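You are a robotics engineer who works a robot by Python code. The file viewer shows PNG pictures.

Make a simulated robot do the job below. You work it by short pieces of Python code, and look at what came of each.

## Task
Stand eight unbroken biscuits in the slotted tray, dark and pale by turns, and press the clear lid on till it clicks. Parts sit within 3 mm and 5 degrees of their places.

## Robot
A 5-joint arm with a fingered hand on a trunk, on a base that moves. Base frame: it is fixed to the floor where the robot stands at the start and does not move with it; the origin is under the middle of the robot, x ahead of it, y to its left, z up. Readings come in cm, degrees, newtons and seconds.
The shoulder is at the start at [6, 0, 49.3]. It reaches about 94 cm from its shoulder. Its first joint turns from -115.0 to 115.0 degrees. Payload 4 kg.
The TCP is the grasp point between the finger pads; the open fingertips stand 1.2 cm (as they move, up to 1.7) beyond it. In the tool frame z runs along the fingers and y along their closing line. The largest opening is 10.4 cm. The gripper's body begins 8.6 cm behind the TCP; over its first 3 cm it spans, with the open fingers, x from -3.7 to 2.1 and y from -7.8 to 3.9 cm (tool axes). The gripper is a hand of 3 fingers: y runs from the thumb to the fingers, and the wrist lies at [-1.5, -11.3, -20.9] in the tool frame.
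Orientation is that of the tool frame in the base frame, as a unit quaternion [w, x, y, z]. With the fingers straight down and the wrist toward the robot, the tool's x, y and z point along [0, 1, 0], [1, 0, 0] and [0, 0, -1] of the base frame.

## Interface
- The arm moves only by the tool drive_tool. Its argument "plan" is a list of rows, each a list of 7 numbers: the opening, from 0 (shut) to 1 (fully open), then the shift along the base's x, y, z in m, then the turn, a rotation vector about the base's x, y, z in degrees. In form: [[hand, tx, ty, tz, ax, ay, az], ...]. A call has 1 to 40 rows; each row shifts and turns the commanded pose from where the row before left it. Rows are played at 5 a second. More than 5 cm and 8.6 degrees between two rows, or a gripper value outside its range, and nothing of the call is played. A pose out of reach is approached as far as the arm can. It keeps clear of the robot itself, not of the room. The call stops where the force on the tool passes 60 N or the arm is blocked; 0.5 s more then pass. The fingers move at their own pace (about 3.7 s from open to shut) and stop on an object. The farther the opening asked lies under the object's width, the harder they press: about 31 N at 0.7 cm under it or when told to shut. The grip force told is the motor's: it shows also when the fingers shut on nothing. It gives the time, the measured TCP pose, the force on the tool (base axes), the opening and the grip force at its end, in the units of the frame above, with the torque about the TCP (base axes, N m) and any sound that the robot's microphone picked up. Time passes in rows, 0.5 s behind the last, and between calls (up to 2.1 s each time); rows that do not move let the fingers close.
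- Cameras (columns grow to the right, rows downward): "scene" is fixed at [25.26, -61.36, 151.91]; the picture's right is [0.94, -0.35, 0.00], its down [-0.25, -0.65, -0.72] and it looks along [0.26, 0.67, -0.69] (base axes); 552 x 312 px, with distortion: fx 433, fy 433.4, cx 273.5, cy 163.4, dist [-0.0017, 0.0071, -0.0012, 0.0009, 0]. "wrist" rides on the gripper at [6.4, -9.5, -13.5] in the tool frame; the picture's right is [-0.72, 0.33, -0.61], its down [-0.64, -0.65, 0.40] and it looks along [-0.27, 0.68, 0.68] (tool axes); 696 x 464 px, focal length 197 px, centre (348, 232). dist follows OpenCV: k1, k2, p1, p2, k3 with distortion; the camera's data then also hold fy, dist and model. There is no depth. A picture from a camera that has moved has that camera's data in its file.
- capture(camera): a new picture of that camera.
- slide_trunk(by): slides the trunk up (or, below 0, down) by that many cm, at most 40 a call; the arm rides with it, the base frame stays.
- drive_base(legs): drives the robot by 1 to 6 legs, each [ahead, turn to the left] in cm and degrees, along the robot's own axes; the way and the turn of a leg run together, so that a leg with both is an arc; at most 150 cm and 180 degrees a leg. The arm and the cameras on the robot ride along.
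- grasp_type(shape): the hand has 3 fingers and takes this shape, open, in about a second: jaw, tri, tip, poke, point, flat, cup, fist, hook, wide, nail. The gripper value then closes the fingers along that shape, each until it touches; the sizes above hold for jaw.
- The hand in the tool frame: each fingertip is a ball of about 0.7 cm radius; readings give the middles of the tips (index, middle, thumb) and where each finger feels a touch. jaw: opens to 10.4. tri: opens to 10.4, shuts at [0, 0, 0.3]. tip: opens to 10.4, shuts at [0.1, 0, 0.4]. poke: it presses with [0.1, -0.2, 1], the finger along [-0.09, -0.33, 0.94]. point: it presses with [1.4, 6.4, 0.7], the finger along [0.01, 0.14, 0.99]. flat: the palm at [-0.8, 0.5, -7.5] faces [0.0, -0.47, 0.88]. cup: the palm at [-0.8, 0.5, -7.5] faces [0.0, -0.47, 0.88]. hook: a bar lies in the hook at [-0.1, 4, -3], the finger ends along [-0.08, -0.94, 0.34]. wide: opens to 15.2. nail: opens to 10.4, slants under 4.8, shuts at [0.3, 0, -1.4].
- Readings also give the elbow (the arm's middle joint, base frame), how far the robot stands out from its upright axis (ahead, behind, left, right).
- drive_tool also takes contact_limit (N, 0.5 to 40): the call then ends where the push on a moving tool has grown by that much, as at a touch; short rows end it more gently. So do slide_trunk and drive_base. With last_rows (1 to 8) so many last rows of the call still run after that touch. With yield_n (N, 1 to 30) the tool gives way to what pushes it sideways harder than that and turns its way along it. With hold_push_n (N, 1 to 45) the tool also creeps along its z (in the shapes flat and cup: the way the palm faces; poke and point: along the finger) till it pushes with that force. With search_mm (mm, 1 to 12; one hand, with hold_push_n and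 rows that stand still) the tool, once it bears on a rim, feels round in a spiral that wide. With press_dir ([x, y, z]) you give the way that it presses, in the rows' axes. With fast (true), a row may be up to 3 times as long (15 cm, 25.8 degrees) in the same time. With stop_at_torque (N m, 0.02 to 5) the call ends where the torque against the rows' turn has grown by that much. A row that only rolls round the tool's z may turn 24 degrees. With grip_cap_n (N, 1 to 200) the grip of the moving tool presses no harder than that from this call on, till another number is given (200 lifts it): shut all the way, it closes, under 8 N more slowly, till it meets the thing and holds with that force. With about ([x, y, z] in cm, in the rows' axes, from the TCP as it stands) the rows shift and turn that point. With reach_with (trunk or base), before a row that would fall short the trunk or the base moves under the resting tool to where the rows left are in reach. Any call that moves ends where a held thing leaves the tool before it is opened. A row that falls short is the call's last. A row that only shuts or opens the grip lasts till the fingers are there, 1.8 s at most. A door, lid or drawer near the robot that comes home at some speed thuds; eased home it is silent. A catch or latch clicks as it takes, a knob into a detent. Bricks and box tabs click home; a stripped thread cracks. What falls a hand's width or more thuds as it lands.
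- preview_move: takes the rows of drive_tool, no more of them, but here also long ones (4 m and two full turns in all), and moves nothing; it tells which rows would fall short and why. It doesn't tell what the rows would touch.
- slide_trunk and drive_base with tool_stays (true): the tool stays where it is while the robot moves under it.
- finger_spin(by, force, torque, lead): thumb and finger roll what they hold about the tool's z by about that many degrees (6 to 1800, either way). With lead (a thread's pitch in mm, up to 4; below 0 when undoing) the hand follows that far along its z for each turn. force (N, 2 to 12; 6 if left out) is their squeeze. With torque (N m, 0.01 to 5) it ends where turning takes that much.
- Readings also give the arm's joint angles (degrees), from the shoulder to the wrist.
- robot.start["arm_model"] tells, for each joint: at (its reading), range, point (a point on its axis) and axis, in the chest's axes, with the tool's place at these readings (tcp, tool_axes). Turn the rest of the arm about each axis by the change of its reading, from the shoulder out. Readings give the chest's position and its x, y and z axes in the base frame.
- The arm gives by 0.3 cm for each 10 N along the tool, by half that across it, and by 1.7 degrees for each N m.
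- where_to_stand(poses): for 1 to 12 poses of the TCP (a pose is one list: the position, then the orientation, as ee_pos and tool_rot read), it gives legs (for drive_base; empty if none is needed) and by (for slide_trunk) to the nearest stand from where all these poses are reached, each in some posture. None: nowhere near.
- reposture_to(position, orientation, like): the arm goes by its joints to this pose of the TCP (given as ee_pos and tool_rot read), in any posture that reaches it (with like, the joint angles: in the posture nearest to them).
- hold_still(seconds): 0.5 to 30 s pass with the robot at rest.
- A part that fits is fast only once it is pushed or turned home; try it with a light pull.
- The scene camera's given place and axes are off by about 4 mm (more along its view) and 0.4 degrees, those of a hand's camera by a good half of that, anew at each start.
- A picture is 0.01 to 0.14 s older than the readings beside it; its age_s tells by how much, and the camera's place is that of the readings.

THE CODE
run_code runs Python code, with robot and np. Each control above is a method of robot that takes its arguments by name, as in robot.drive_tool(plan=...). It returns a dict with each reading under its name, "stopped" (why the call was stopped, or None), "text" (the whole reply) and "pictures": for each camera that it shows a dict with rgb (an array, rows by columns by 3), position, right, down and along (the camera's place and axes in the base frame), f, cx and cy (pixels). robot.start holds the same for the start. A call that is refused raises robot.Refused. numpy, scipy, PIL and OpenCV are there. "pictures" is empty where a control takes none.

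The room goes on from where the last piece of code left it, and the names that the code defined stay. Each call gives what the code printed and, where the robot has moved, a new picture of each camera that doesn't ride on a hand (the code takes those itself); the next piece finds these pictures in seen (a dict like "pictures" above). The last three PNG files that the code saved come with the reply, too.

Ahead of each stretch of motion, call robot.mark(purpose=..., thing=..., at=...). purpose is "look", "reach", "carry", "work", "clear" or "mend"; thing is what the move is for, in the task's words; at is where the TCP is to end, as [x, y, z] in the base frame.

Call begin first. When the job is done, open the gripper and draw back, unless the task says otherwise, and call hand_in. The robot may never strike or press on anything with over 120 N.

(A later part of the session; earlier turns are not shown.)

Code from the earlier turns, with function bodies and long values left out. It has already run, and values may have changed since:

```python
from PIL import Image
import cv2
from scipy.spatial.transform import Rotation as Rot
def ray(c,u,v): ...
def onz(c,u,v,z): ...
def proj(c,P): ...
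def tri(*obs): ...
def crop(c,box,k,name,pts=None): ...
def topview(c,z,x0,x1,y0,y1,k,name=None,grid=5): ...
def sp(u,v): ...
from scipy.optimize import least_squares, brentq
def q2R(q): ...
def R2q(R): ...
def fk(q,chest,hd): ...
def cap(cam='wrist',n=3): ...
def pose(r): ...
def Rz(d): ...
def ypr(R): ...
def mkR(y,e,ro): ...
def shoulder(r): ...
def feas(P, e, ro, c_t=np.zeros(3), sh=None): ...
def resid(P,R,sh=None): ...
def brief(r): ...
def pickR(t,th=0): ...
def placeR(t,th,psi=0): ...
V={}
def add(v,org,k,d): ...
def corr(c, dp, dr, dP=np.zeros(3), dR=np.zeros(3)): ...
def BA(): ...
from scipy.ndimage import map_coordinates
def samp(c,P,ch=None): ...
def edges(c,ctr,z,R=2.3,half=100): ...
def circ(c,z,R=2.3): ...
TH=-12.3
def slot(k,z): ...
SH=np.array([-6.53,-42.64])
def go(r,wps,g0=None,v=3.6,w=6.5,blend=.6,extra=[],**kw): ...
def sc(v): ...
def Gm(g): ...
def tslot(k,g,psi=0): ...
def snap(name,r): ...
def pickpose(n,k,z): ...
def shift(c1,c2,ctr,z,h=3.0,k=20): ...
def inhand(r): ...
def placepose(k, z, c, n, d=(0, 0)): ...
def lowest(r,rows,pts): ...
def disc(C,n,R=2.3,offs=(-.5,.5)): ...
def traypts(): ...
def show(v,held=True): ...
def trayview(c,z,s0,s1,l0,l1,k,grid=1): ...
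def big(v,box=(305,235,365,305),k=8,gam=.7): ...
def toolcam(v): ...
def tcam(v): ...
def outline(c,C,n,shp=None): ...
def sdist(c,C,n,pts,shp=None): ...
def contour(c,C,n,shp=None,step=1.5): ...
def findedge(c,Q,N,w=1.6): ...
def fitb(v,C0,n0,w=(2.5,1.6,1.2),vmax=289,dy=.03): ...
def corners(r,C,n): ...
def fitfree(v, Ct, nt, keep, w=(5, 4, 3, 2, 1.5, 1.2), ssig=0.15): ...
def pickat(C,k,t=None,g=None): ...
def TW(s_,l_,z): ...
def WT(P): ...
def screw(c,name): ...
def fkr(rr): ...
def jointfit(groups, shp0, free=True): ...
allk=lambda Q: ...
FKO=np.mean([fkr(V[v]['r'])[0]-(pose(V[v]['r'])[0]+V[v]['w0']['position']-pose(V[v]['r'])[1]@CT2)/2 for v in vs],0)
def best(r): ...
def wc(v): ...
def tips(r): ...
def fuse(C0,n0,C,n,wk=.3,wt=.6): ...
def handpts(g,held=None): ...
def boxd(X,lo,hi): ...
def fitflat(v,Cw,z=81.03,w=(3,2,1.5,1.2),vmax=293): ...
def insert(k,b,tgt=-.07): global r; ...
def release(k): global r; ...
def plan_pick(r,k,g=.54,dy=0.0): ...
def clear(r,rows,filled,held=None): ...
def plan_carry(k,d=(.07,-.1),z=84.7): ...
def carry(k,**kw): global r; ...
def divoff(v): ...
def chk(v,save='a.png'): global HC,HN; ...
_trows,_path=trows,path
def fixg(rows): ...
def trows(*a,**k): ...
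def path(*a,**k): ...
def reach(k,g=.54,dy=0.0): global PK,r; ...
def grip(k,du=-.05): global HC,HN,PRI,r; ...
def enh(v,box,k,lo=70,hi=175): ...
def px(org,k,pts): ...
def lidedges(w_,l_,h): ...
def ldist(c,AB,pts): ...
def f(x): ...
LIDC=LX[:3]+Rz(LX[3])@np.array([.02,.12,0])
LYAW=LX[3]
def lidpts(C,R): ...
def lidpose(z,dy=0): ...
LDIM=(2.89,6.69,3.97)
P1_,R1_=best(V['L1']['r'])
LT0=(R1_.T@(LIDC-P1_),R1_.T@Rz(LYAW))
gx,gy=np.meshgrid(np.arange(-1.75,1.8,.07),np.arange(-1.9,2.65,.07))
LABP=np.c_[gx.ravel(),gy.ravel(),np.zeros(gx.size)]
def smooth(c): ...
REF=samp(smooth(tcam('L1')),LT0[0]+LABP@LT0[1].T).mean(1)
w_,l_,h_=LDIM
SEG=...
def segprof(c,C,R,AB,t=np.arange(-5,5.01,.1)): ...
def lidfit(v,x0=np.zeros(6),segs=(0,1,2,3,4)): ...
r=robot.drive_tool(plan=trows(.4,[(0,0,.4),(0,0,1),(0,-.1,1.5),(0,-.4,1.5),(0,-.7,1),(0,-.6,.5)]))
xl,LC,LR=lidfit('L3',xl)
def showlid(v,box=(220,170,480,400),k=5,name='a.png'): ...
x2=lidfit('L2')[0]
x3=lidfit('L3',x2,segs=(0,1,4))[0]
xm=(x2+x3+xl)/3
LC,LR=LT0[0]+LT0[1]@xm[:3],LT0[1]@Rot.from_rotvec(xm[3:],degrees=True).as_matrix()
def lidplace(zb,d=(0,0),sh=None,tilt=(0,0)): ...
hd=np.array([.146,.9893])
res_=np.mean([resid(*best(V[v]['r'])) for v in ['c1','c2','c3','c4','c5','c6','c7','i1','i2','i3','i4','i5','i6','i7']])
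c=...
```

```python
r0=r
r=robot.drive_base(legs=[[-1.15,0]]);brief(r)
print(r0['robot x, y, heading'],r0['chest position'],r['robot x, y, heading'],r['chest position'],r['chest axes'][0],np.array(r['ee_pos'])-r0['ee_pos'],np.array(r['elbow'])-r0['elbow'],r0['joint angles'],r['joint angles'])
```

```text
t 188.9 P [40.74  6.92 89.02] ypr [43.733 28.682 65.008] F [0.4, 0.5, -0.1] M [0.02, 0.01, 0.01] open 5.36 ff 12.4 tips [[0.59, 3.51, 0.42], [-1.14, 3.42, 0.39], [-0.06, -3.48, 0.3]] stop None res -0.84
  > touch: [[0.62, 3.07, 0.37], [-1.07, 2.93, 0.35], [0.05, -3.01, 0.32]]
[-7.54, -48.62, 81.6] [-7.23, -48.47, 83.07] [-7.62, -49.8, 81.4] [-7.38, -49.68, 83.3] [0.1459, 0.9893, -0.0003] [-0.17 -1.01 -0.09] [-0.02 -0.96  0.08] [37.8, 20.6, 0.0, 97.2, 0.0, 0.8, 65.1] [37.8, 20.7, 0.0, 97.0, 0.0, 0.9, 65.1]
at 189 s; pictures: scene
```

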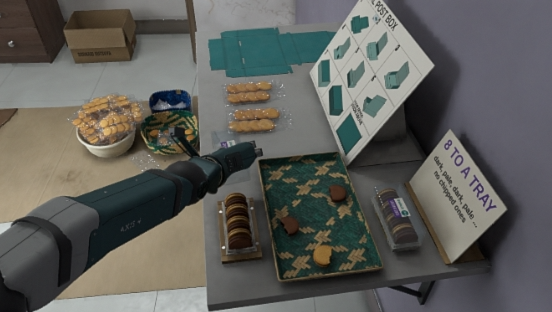

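```python
dB=-1.09*hd;SH=SH+dB;FKO=FKO-np.r_[dB,0]
P,e,ro,ye=lidplace(85.3,d=(.08,.04));print(P,e,ro,ye)
r=go(r,[(P+[0,0,.75],e,ro,.4),(P+[0,0,.2],e,ro,.4)],v=2.2,blend=.3,extra=trows(.4,[(0,0,-.13),(0,0,-.07)]));snap('L4',r)
xl,C_,R_=lidfit('L4',xm)
def screws(v):
    sw=[screw(wc(v),s_) for s_ in('sFL','sNL')];print('screws',sw)
    return np.mean([q[0] for q in sw if q[1]>.12 and np.abs(q[0]).max()<.4],0)
screws('L4');showlid('L4')
def scenelid(v,name='b.png'):
    P_,R_=best(V[v]['r']);c=sc(v);c=dict(c);c['rgb']=(255*(c['rgb']/255)**.7).astype(np.uint8);crop(c,(205,160,275,270),10,name,proj(c,lidpts(P_+R_@LC,R_@LR)))
scenelid('L4')
```

```text
[37.772 -7.225 88.397] 28.633222339556983 64.41657545675429 -0.1901589189919841
t 191.3 P [37.73 -7.18 88.33] ypr [35.76  28.67  64.652] F [-0.5, -0.5, 0.6] M [0.0, -0.01, 0.02] open 5.36 ff 12.2 tips [[0.59, 3.51, 0.42], [-1.14, 3.42, 0.39], [-0.06, -3.48, 0.3]] stop None res -0.22
  > touch: [[0.57, 2.97, 0.46], [-1.17, 2.88, 0.35], [0.07, -3.03, 0.28]]
  > joints allow a turn about the tool's z of: [0.0, 0.0]
L4 in hand [-0.099 -0.134  0.157 -0.336  1.965 -0.808] ['bLn', 'tR', 'tF', 'vFL'] | top [-0.114  0.006 89.334] bottom [-0.205 -0.073 85.366] rot [-1.147  1.3   -0.908]
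screws [(array([0.078, 0.041, 0.   ]), np.float64(0.1439800808258216)), (array([0.069, 0.02 , 0.   ]), np.float64(0.166569334926367))]
at 191 s; pictures: scene, a.png, b.png
```

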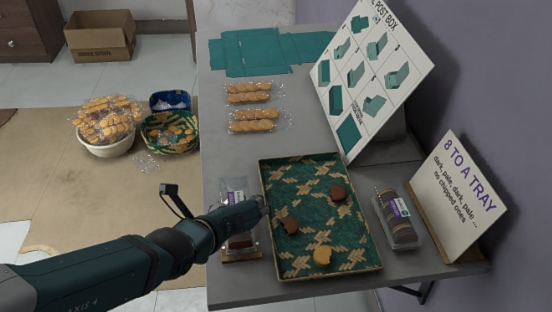

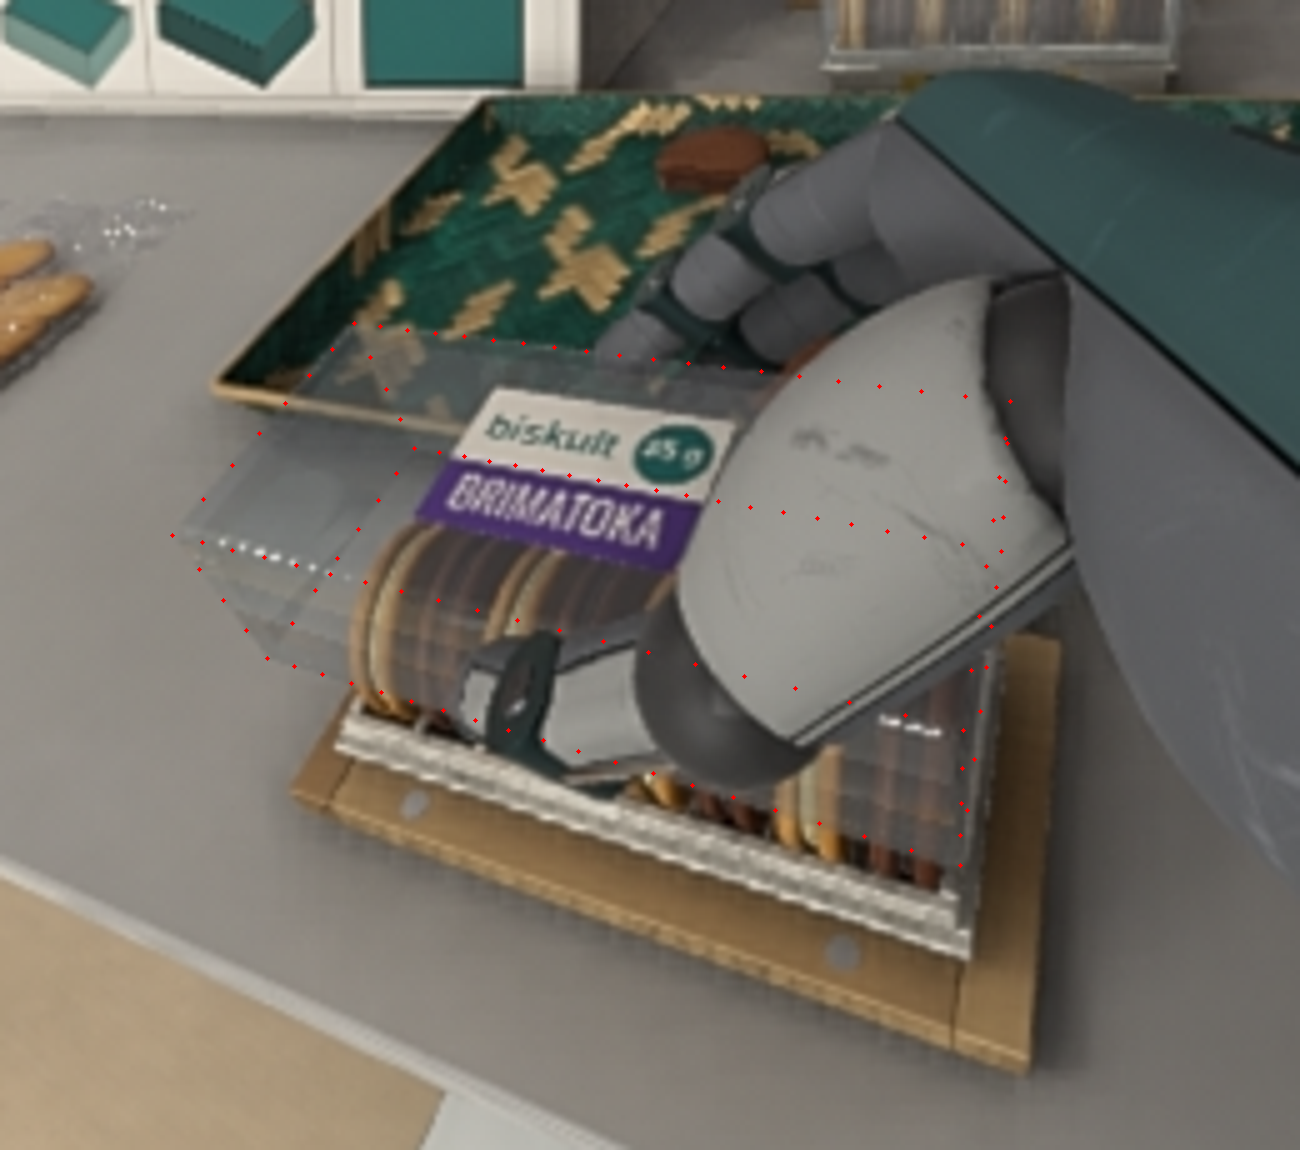

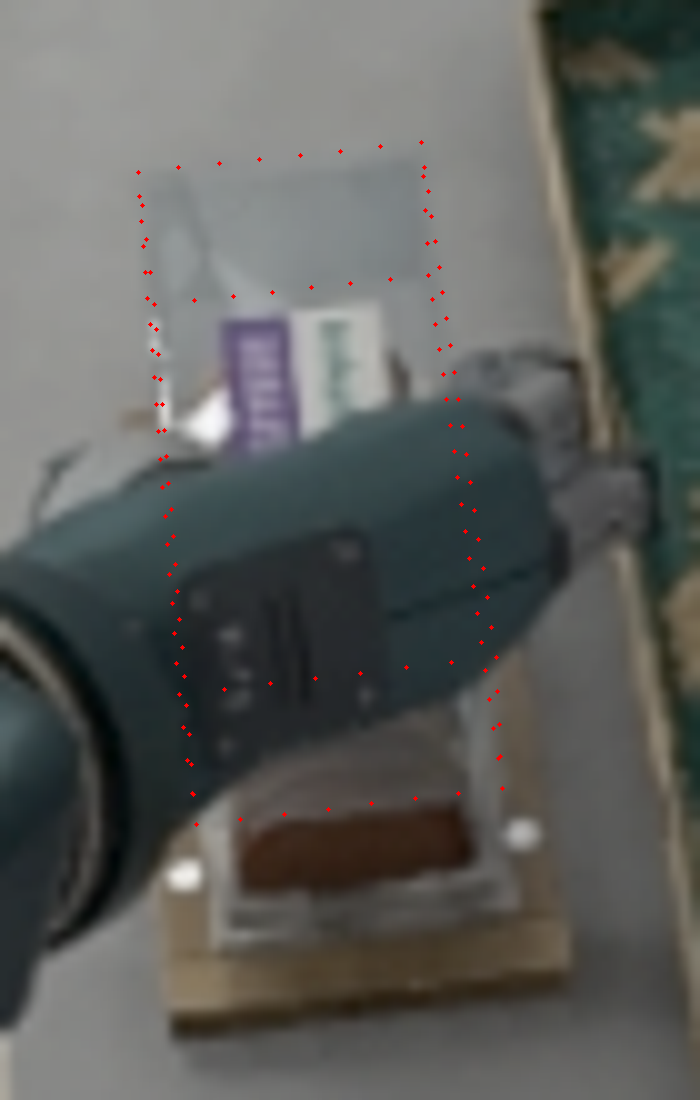

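```python
import inspect
snap('L5',r)
showlid('L5'); scenelid('L5')
Image.fromarray(V['L5']['w']['rgb']).resize((1392,928),Image.BICUBIC).save('c.png')
print(screws('L5'))
P_,R_=best(r)
C=P_+R_@LC;Rl=R_@LR
print(WT(C),WT(C+Rl@[0,0,-h_]),Rot.from_matrix(Rz(-TH)@Rl).as_rotvec(degrees=True))
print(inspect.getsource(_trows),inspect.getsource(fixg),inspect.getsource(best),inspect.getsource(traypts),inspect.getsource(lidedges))
```

```text
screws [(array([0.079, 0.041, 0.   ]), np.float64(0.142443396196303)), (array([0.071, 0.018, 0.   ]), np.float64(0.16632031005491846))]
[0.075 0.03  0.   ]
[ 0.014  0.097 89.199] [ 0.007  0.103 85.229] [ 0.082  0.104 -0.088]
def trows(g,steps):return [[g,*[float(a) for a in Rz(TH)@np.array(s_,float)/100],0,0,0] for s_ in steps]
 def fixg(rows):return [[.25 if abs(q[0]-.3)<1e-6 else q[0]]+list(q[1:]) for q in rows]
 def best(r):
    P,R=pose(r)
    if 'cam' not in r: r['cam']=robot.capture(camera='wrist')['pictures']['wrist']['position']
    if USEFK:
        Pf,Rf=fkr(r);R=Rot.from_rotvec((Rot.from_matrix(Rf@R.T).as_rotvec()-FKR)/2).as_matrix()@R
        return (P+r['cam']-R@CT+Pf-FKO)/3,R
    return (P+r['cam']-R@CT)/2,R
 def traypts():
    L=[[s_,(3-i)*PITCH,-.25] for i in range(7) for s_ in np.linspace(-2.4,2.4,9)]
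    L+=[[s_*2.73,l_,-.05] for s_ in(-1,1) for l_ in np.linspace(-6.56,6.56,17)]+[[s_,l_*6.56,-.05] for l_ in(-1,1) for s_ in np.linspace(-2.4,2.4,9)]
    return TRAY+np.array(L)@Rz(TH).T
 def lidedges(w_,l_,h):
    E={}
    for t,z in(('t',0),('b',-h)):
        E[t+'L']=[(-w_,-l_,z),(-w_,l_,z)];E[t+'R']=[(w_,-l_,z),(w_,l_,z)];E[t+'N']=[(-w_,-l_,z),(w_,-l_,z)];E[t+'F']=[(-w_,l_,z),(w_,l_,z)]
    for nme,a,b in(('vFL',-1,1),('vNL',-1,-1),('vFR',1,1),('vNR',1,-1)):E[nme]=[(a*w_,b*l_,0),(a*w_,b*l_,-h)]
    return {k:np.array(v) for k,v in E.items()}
at 191 s; pictures: a.png, b.png, c.png
```

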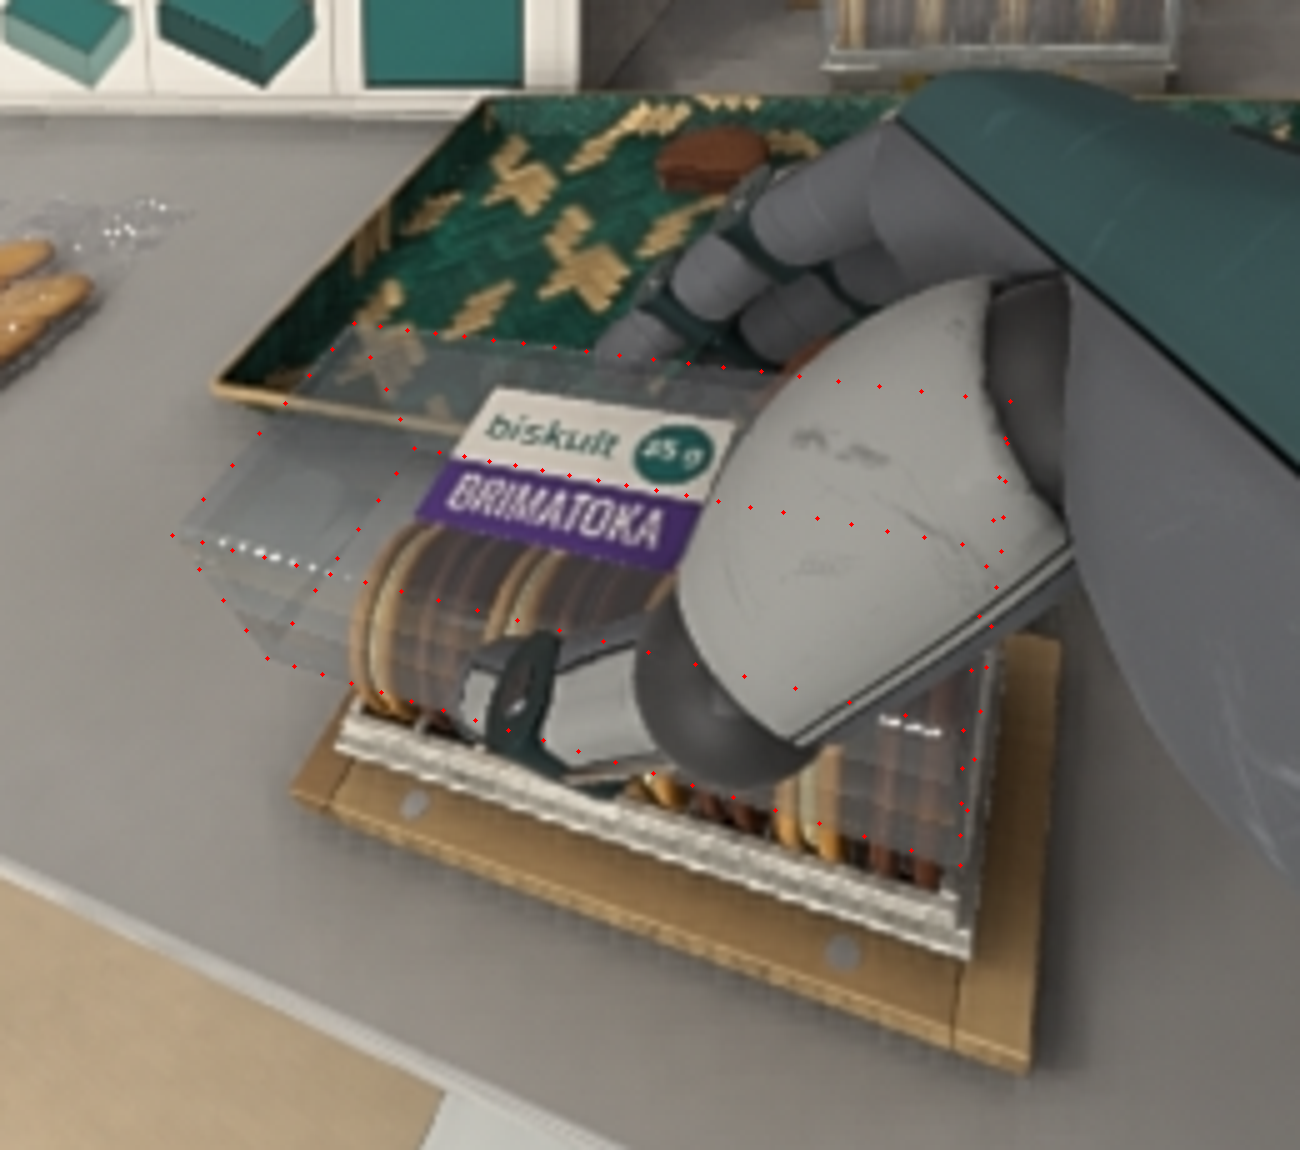

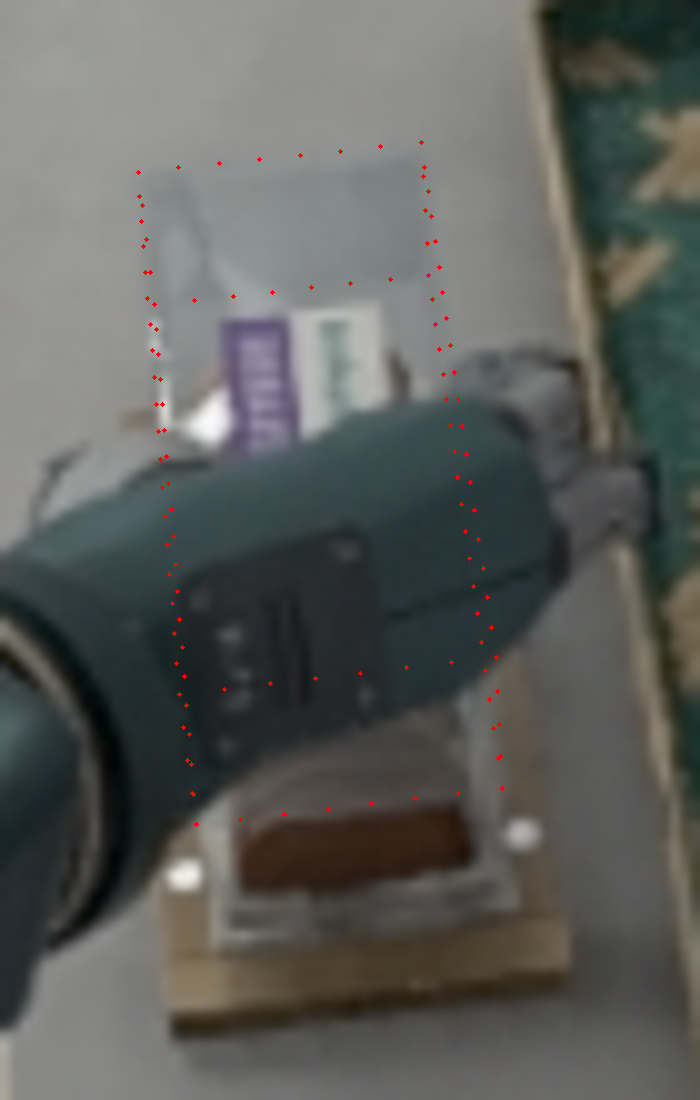

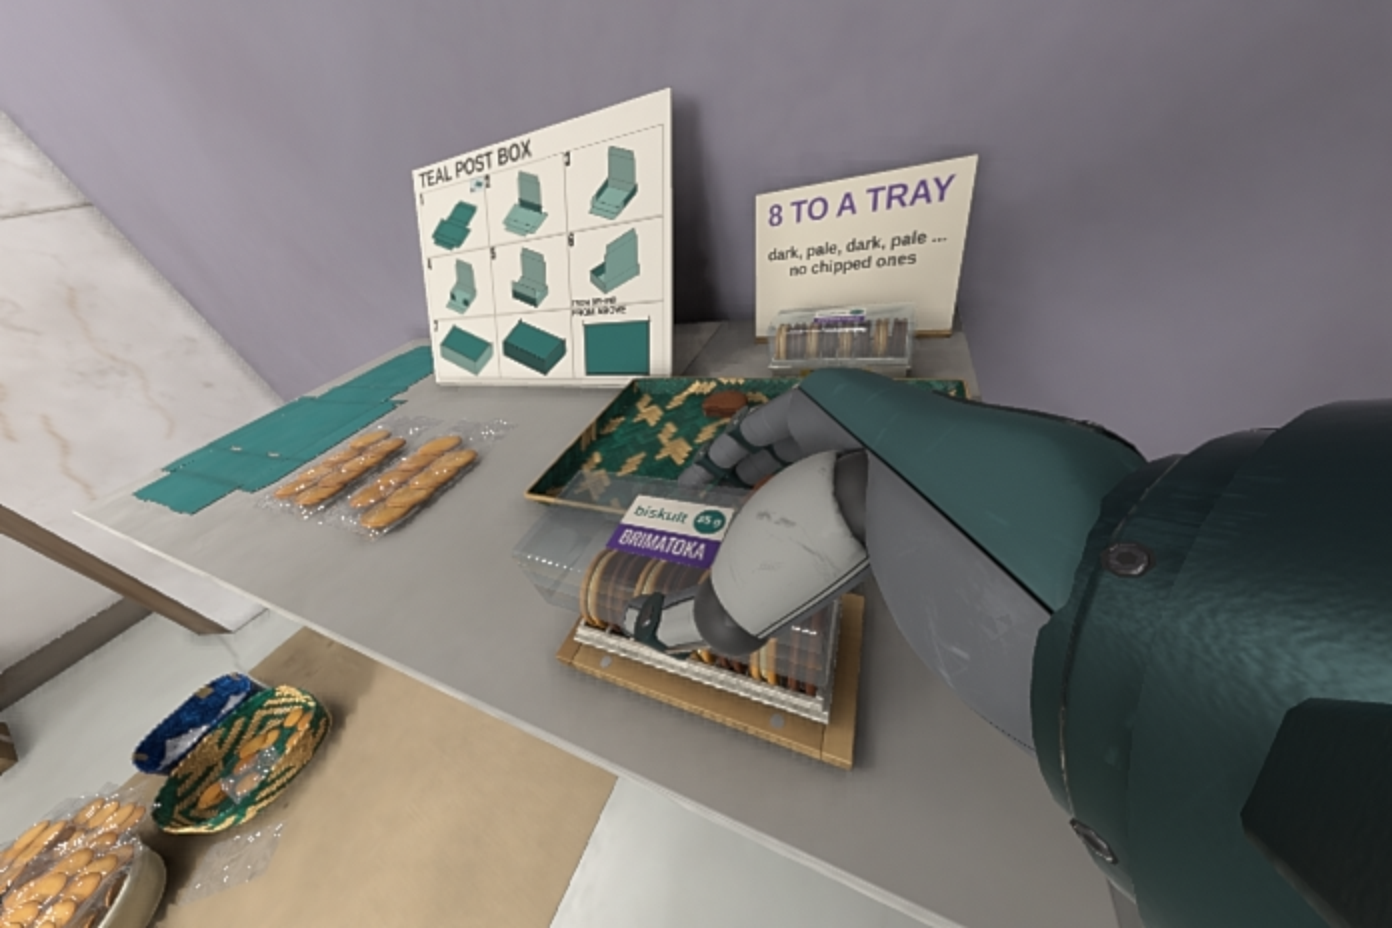

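```python
robot.mark(purpose='carry',thing='clear lid',at=[37.82,-7.17,84.5])
steps=[(.05,.02,-.25),(.04,.01,-.35),(0,0,-.45),(0,0,-.45),(0,0,-.45),(0,0,-.4),(0,0,-.3),(0,0,-.2)]
r=robot.drive_tool(plan=trows(.4,steps),contact_limit=3);brief(r)
snap('L6',r)
showlid('L6',box=(240,180,460,400),k=6); scenelid('L6')
Image.fromarray(enh('L6',(240,180,460,400),6,40,220)).save('c.png')
print(screws('L6'))
def lidnow(r):
    P_,R_=best(r)
    C=P_+R_@LC;Rl=R_@LR
    print('lid top',WT(C),'bottom',WT(C+Rl@[0,0,-h_]),'rot',Rot.from_matrix(Rz(-TH)@Rl).as_rotvec(degrees=True))
lidnow(r)
```

```text
t 193.2 P [37.85 -7.22 85.64] ypr [35.542 28.553 64.427] F [1.0, -0.3, -0.6] M [-0.01, 0.01, 0.0] open 5.36 ff 12.4 tips [[0.59, 3.51, 0.42], [-1.14, 3.42, 0.39], [-0.06, -3.48, 0.3]] stop None res -0.04
  > touch: [[0.55, 3.04, 0.35], [-1.11, 2.93, 0.41], [0.01, -2.98, 0.22]]
  > joints allow a turn about the tool's z of: [0.0, 0.0]
screws [(array([0.108, 0.069, 0.   ]), np.float64(0.15283386217276754)), (array([0.09 , 0.035, 0.   ]), np.float64(0.16464117922977473))]
[0.099 0.052 0.   ]
lid top [ 0.113  0.053 86.551] bottom [ 0.114  0.057 82.581] rot [ 0.06  -0.009 -0.193]
at 193 s; pictures: scene, a.png, b.png, c.png
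```

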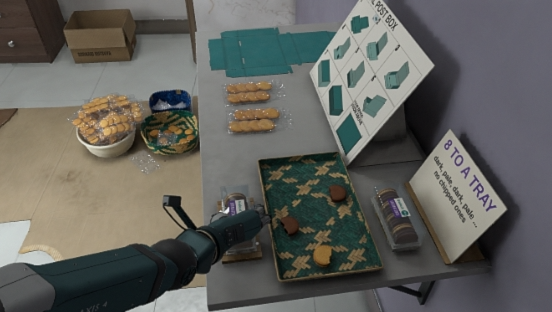

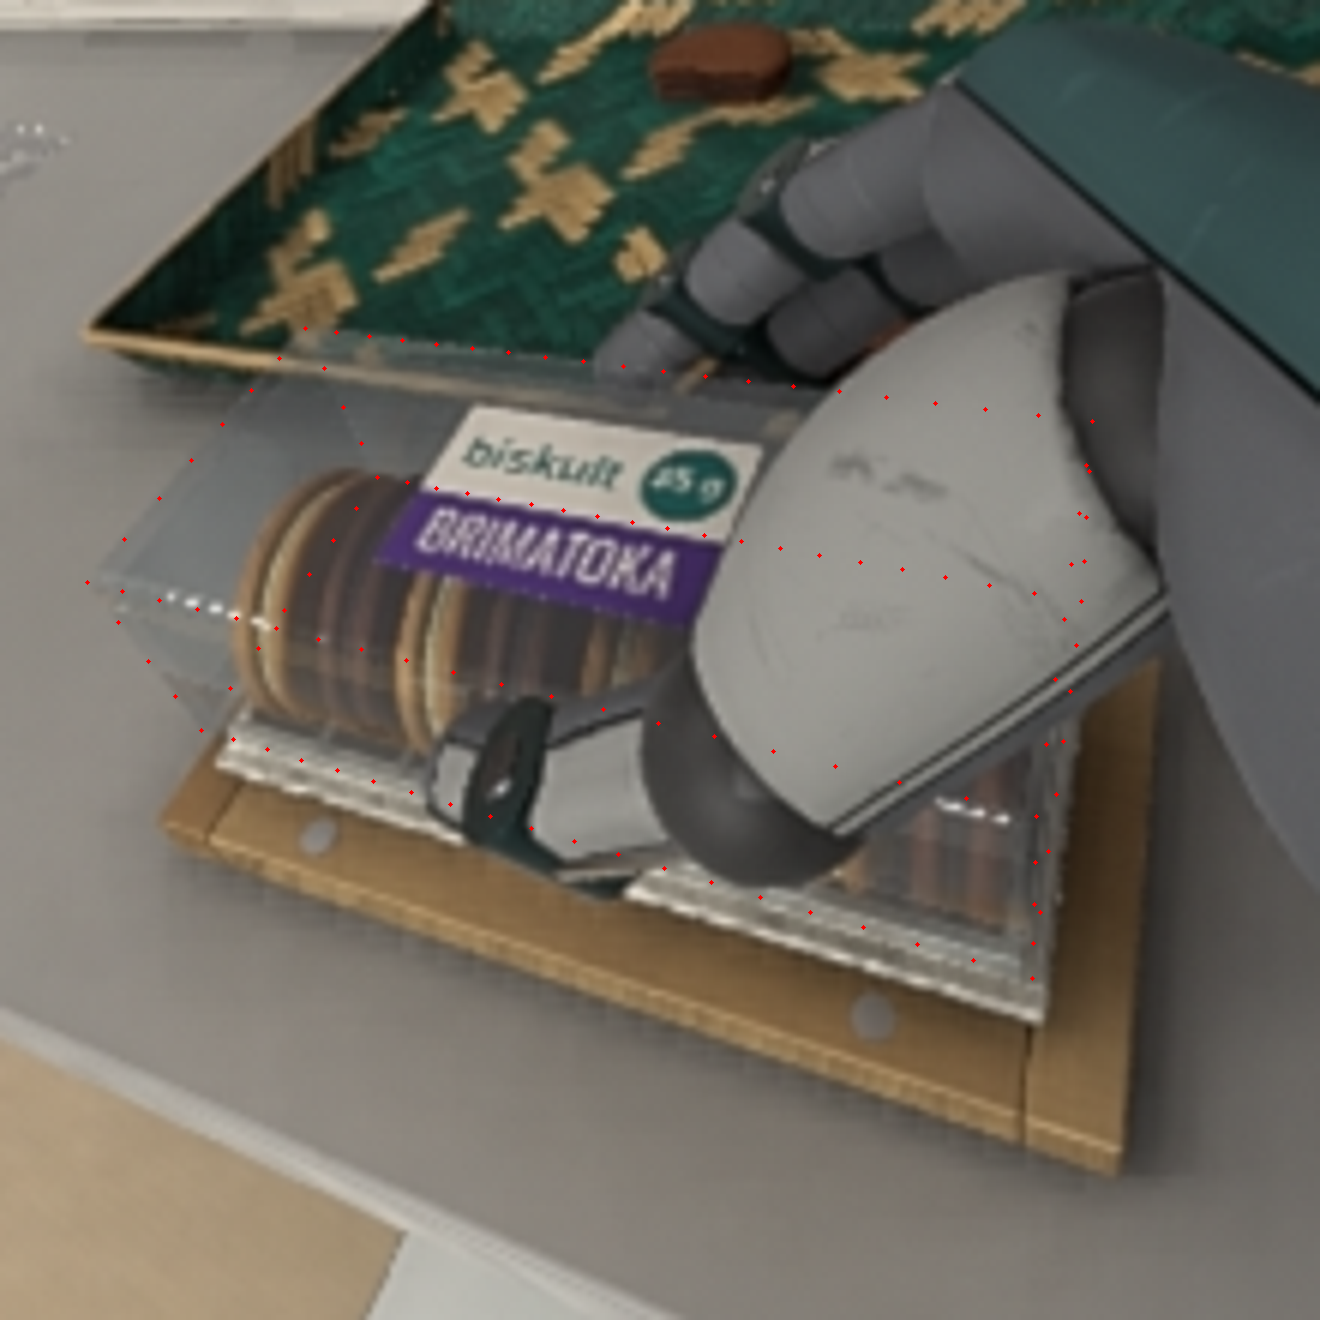

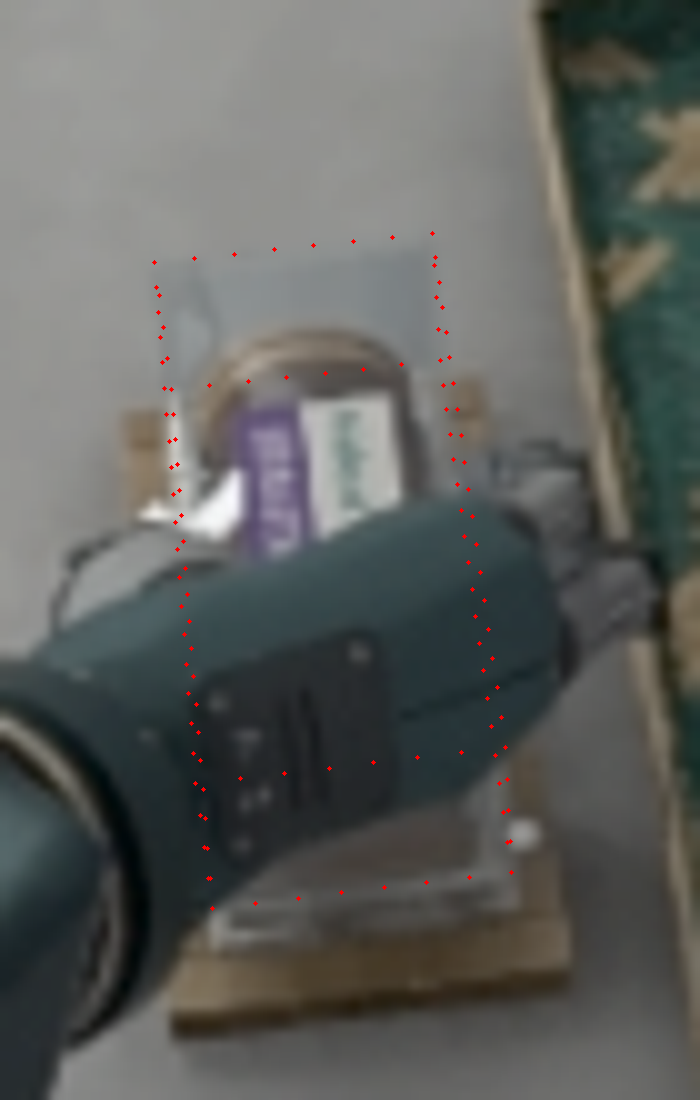

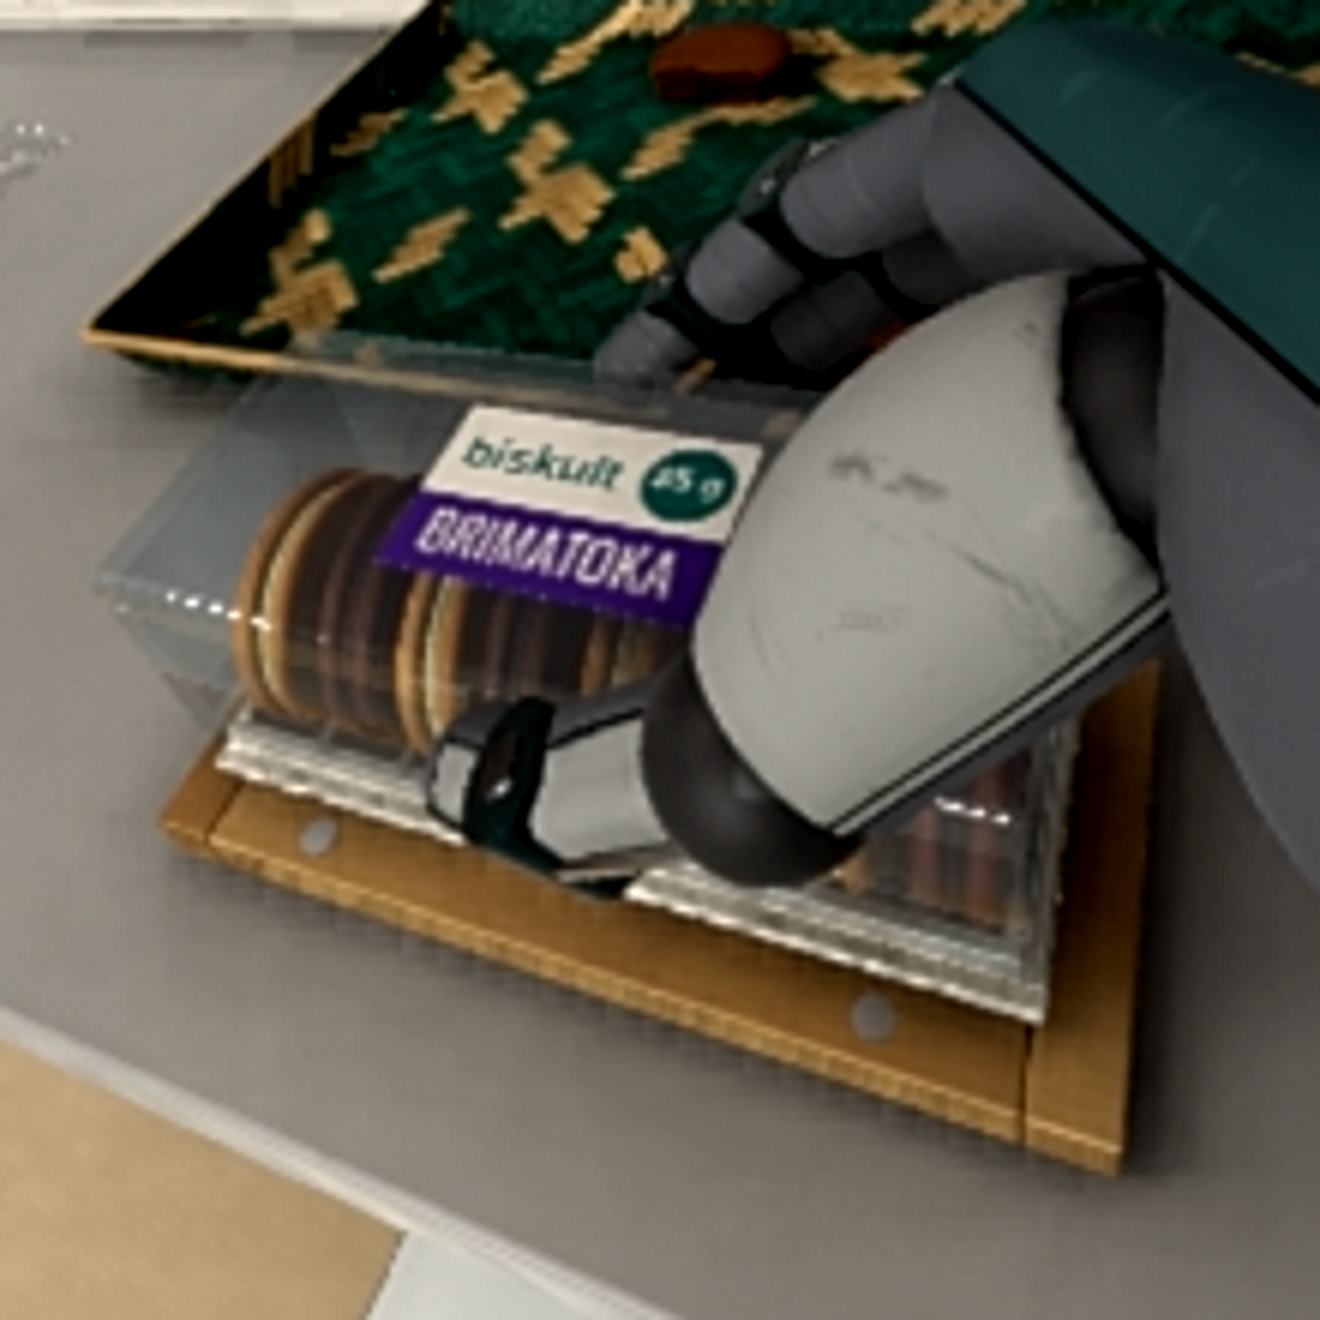

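```python
steps=[(.01,.05,-.12),(0,.03,-.13)]+[(0,0,-.13)]*9
r=robot.drive_tool(plan=trows(.4,steps),contact_limit=3);brief(r)
snap('L7',r)
showlid('L7',box=(240,180,460,400),k=6); scenelid('L7')
Image.fromarray(enh('L7',(240,180,460,400),6,40,220)).save('c.png')
print(screws('L7'));lidnow(r)
```

```text
t 195.3 P [37.68 -7.13 84.85] ypr [35.784 28.609 64.481] F [-0.2, -1.1, 2.2] M [-0.01, 0.05, 0.01] open 5.35 ff 11.8 tips [[0.64, 3.44, 0.43], [-1.14, 3.42, 0.39], [-0.06, -3.48, 0.3]] stop stopped in row 8: the force on the tool changed by as much as was asked; the commanded pose now lies on the row's line, as far along as the tool got res -0.15
  > touch: [[0.59, 2.99, 0.37], [-1.14, 2.94, 0.45], [0.03, -3.05, 0.25]]
  > joints allow a turn about the tool's z of: [0.0, 0.0]
  > stopped in row 8: the force on the tool changed by as much as was asked; the commanded pose now lies on the row's line, as far along as the tool got
screws [(array([0.023, 0.045, 0.   ]), np.float64(0.1517933690913967)), (array([0.019, 0.039, 0.   ]), np.float64(0.18033634618788807))]
[0.021 0.042 0.   ]
lid top [ 0.028  0.13  85.76 ] bottom [ 0.024  0.131 81.79 ] rot [ 0.017  0.061 -0.036]
at 195 s; pictures: scene, a.png, b.png, c.png
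```

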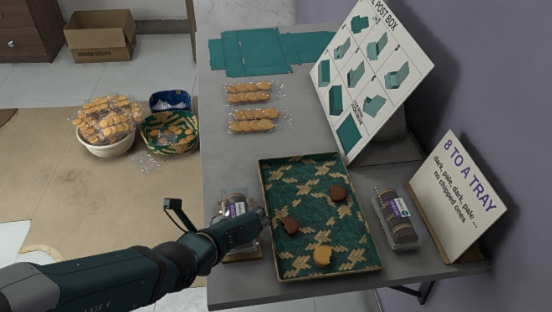

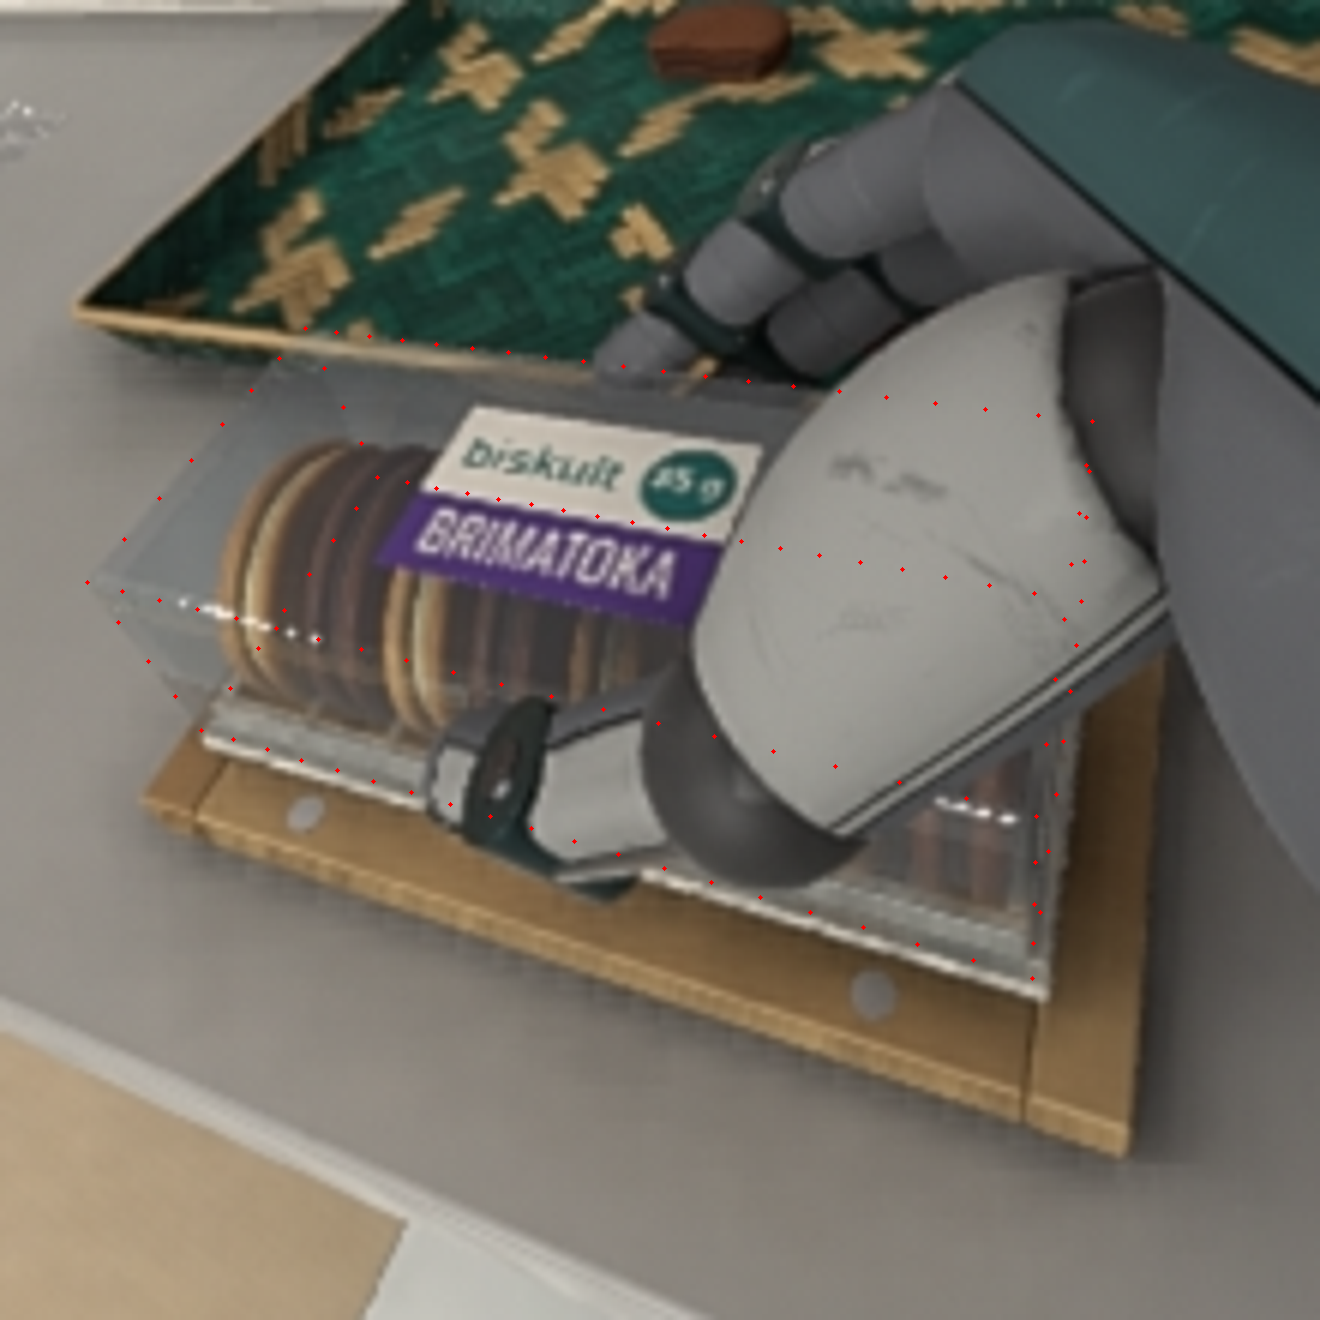

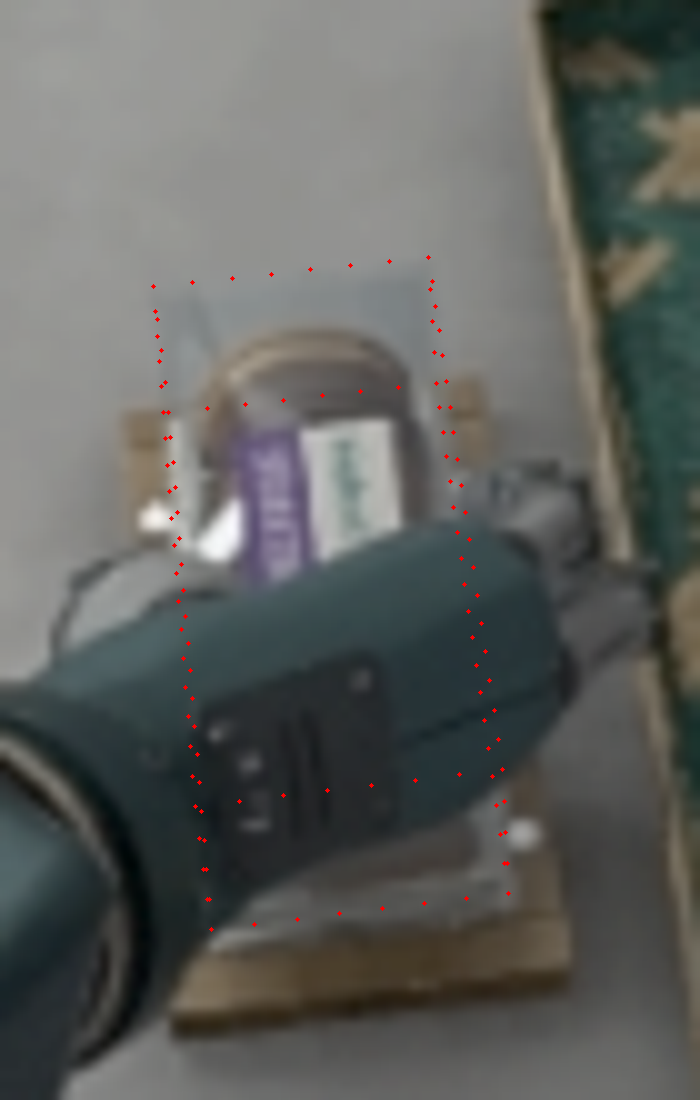

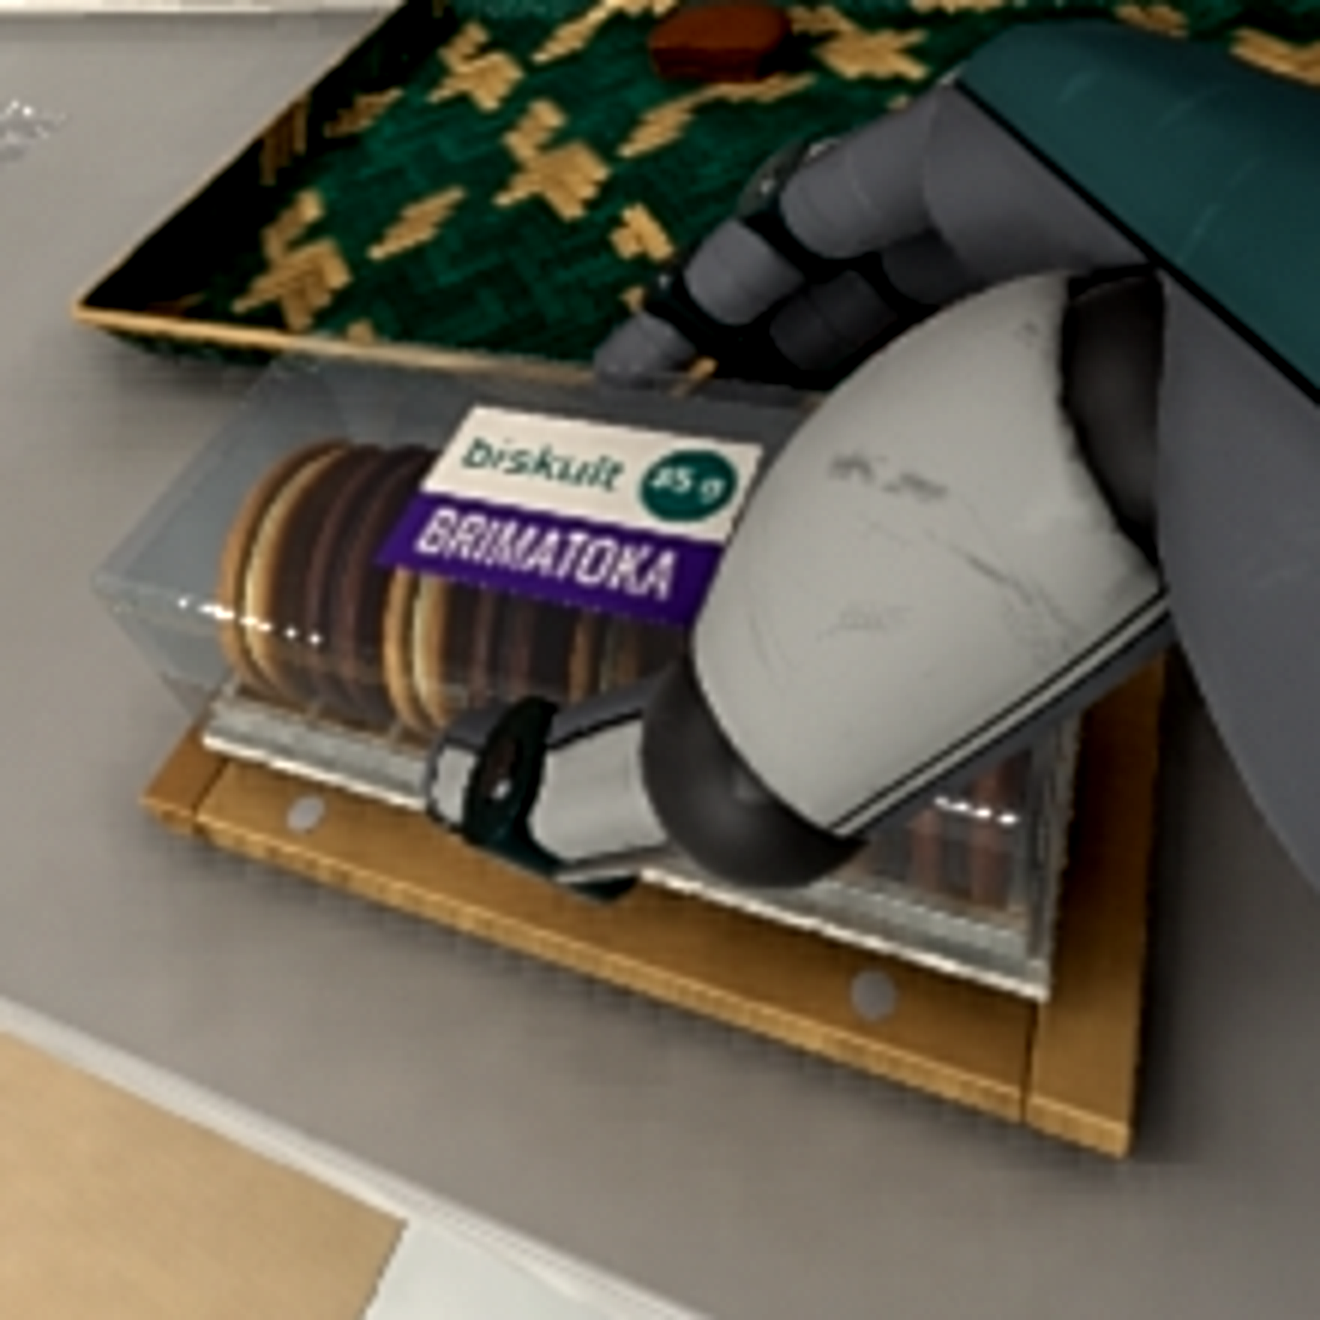

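```python
robot.mark(purpose='work',thing='clear lid',at=[37.72,-7.15,84.45])
steps=[(0,0,-.1)]*8
r=robot.drive_tool(plan=trows(.4,steps),contact_limit=17);brief(r)
snap('L8',r)
showlid('L8',box=(240,180,460,400),k=6); scenelid('L8')
Image.fromarray(enh('L8',(240,180,460,400),6,40,220)).save('c.png')
print(screws('L8'));lidnow(r)
```

```text
t 197.3 P [37.71 -7.06 84.75] ypr [35.879 28.211 64.687] F [1.2, -5.6, 11.7] M [0.0, 0.0, 0.06] open 5.37 ff 11.7 tips [[0.64, 3.44, 0.43], [-0.98, 3.31, 0.25], [0.07, -3.47, 0.27]] stop None res -0.24
  > touch: [[0.62, 2.96, 0.39], [-1.02, 2.89, 0.27], [0.07, -2.99, 0.33]]
  > joints allow a turn about the tool's z of: [0.0, 0.0]
screws [(array([0.041, 0.067, 0.   ]), np.float64(0.15161435576534885)), (array([0.042, 0.051, 0.   ]), np.float64(0.1804509744836817))]
[0.041 0.059 0.   ]
lid top [ 0.031  0.154 85.587] bottom [ 0.041  0.185 81.617] rot [ 0.442 -0.139 -0.01 ]
at 197 s; pictures: scene, a.png, b.png, c.png
```

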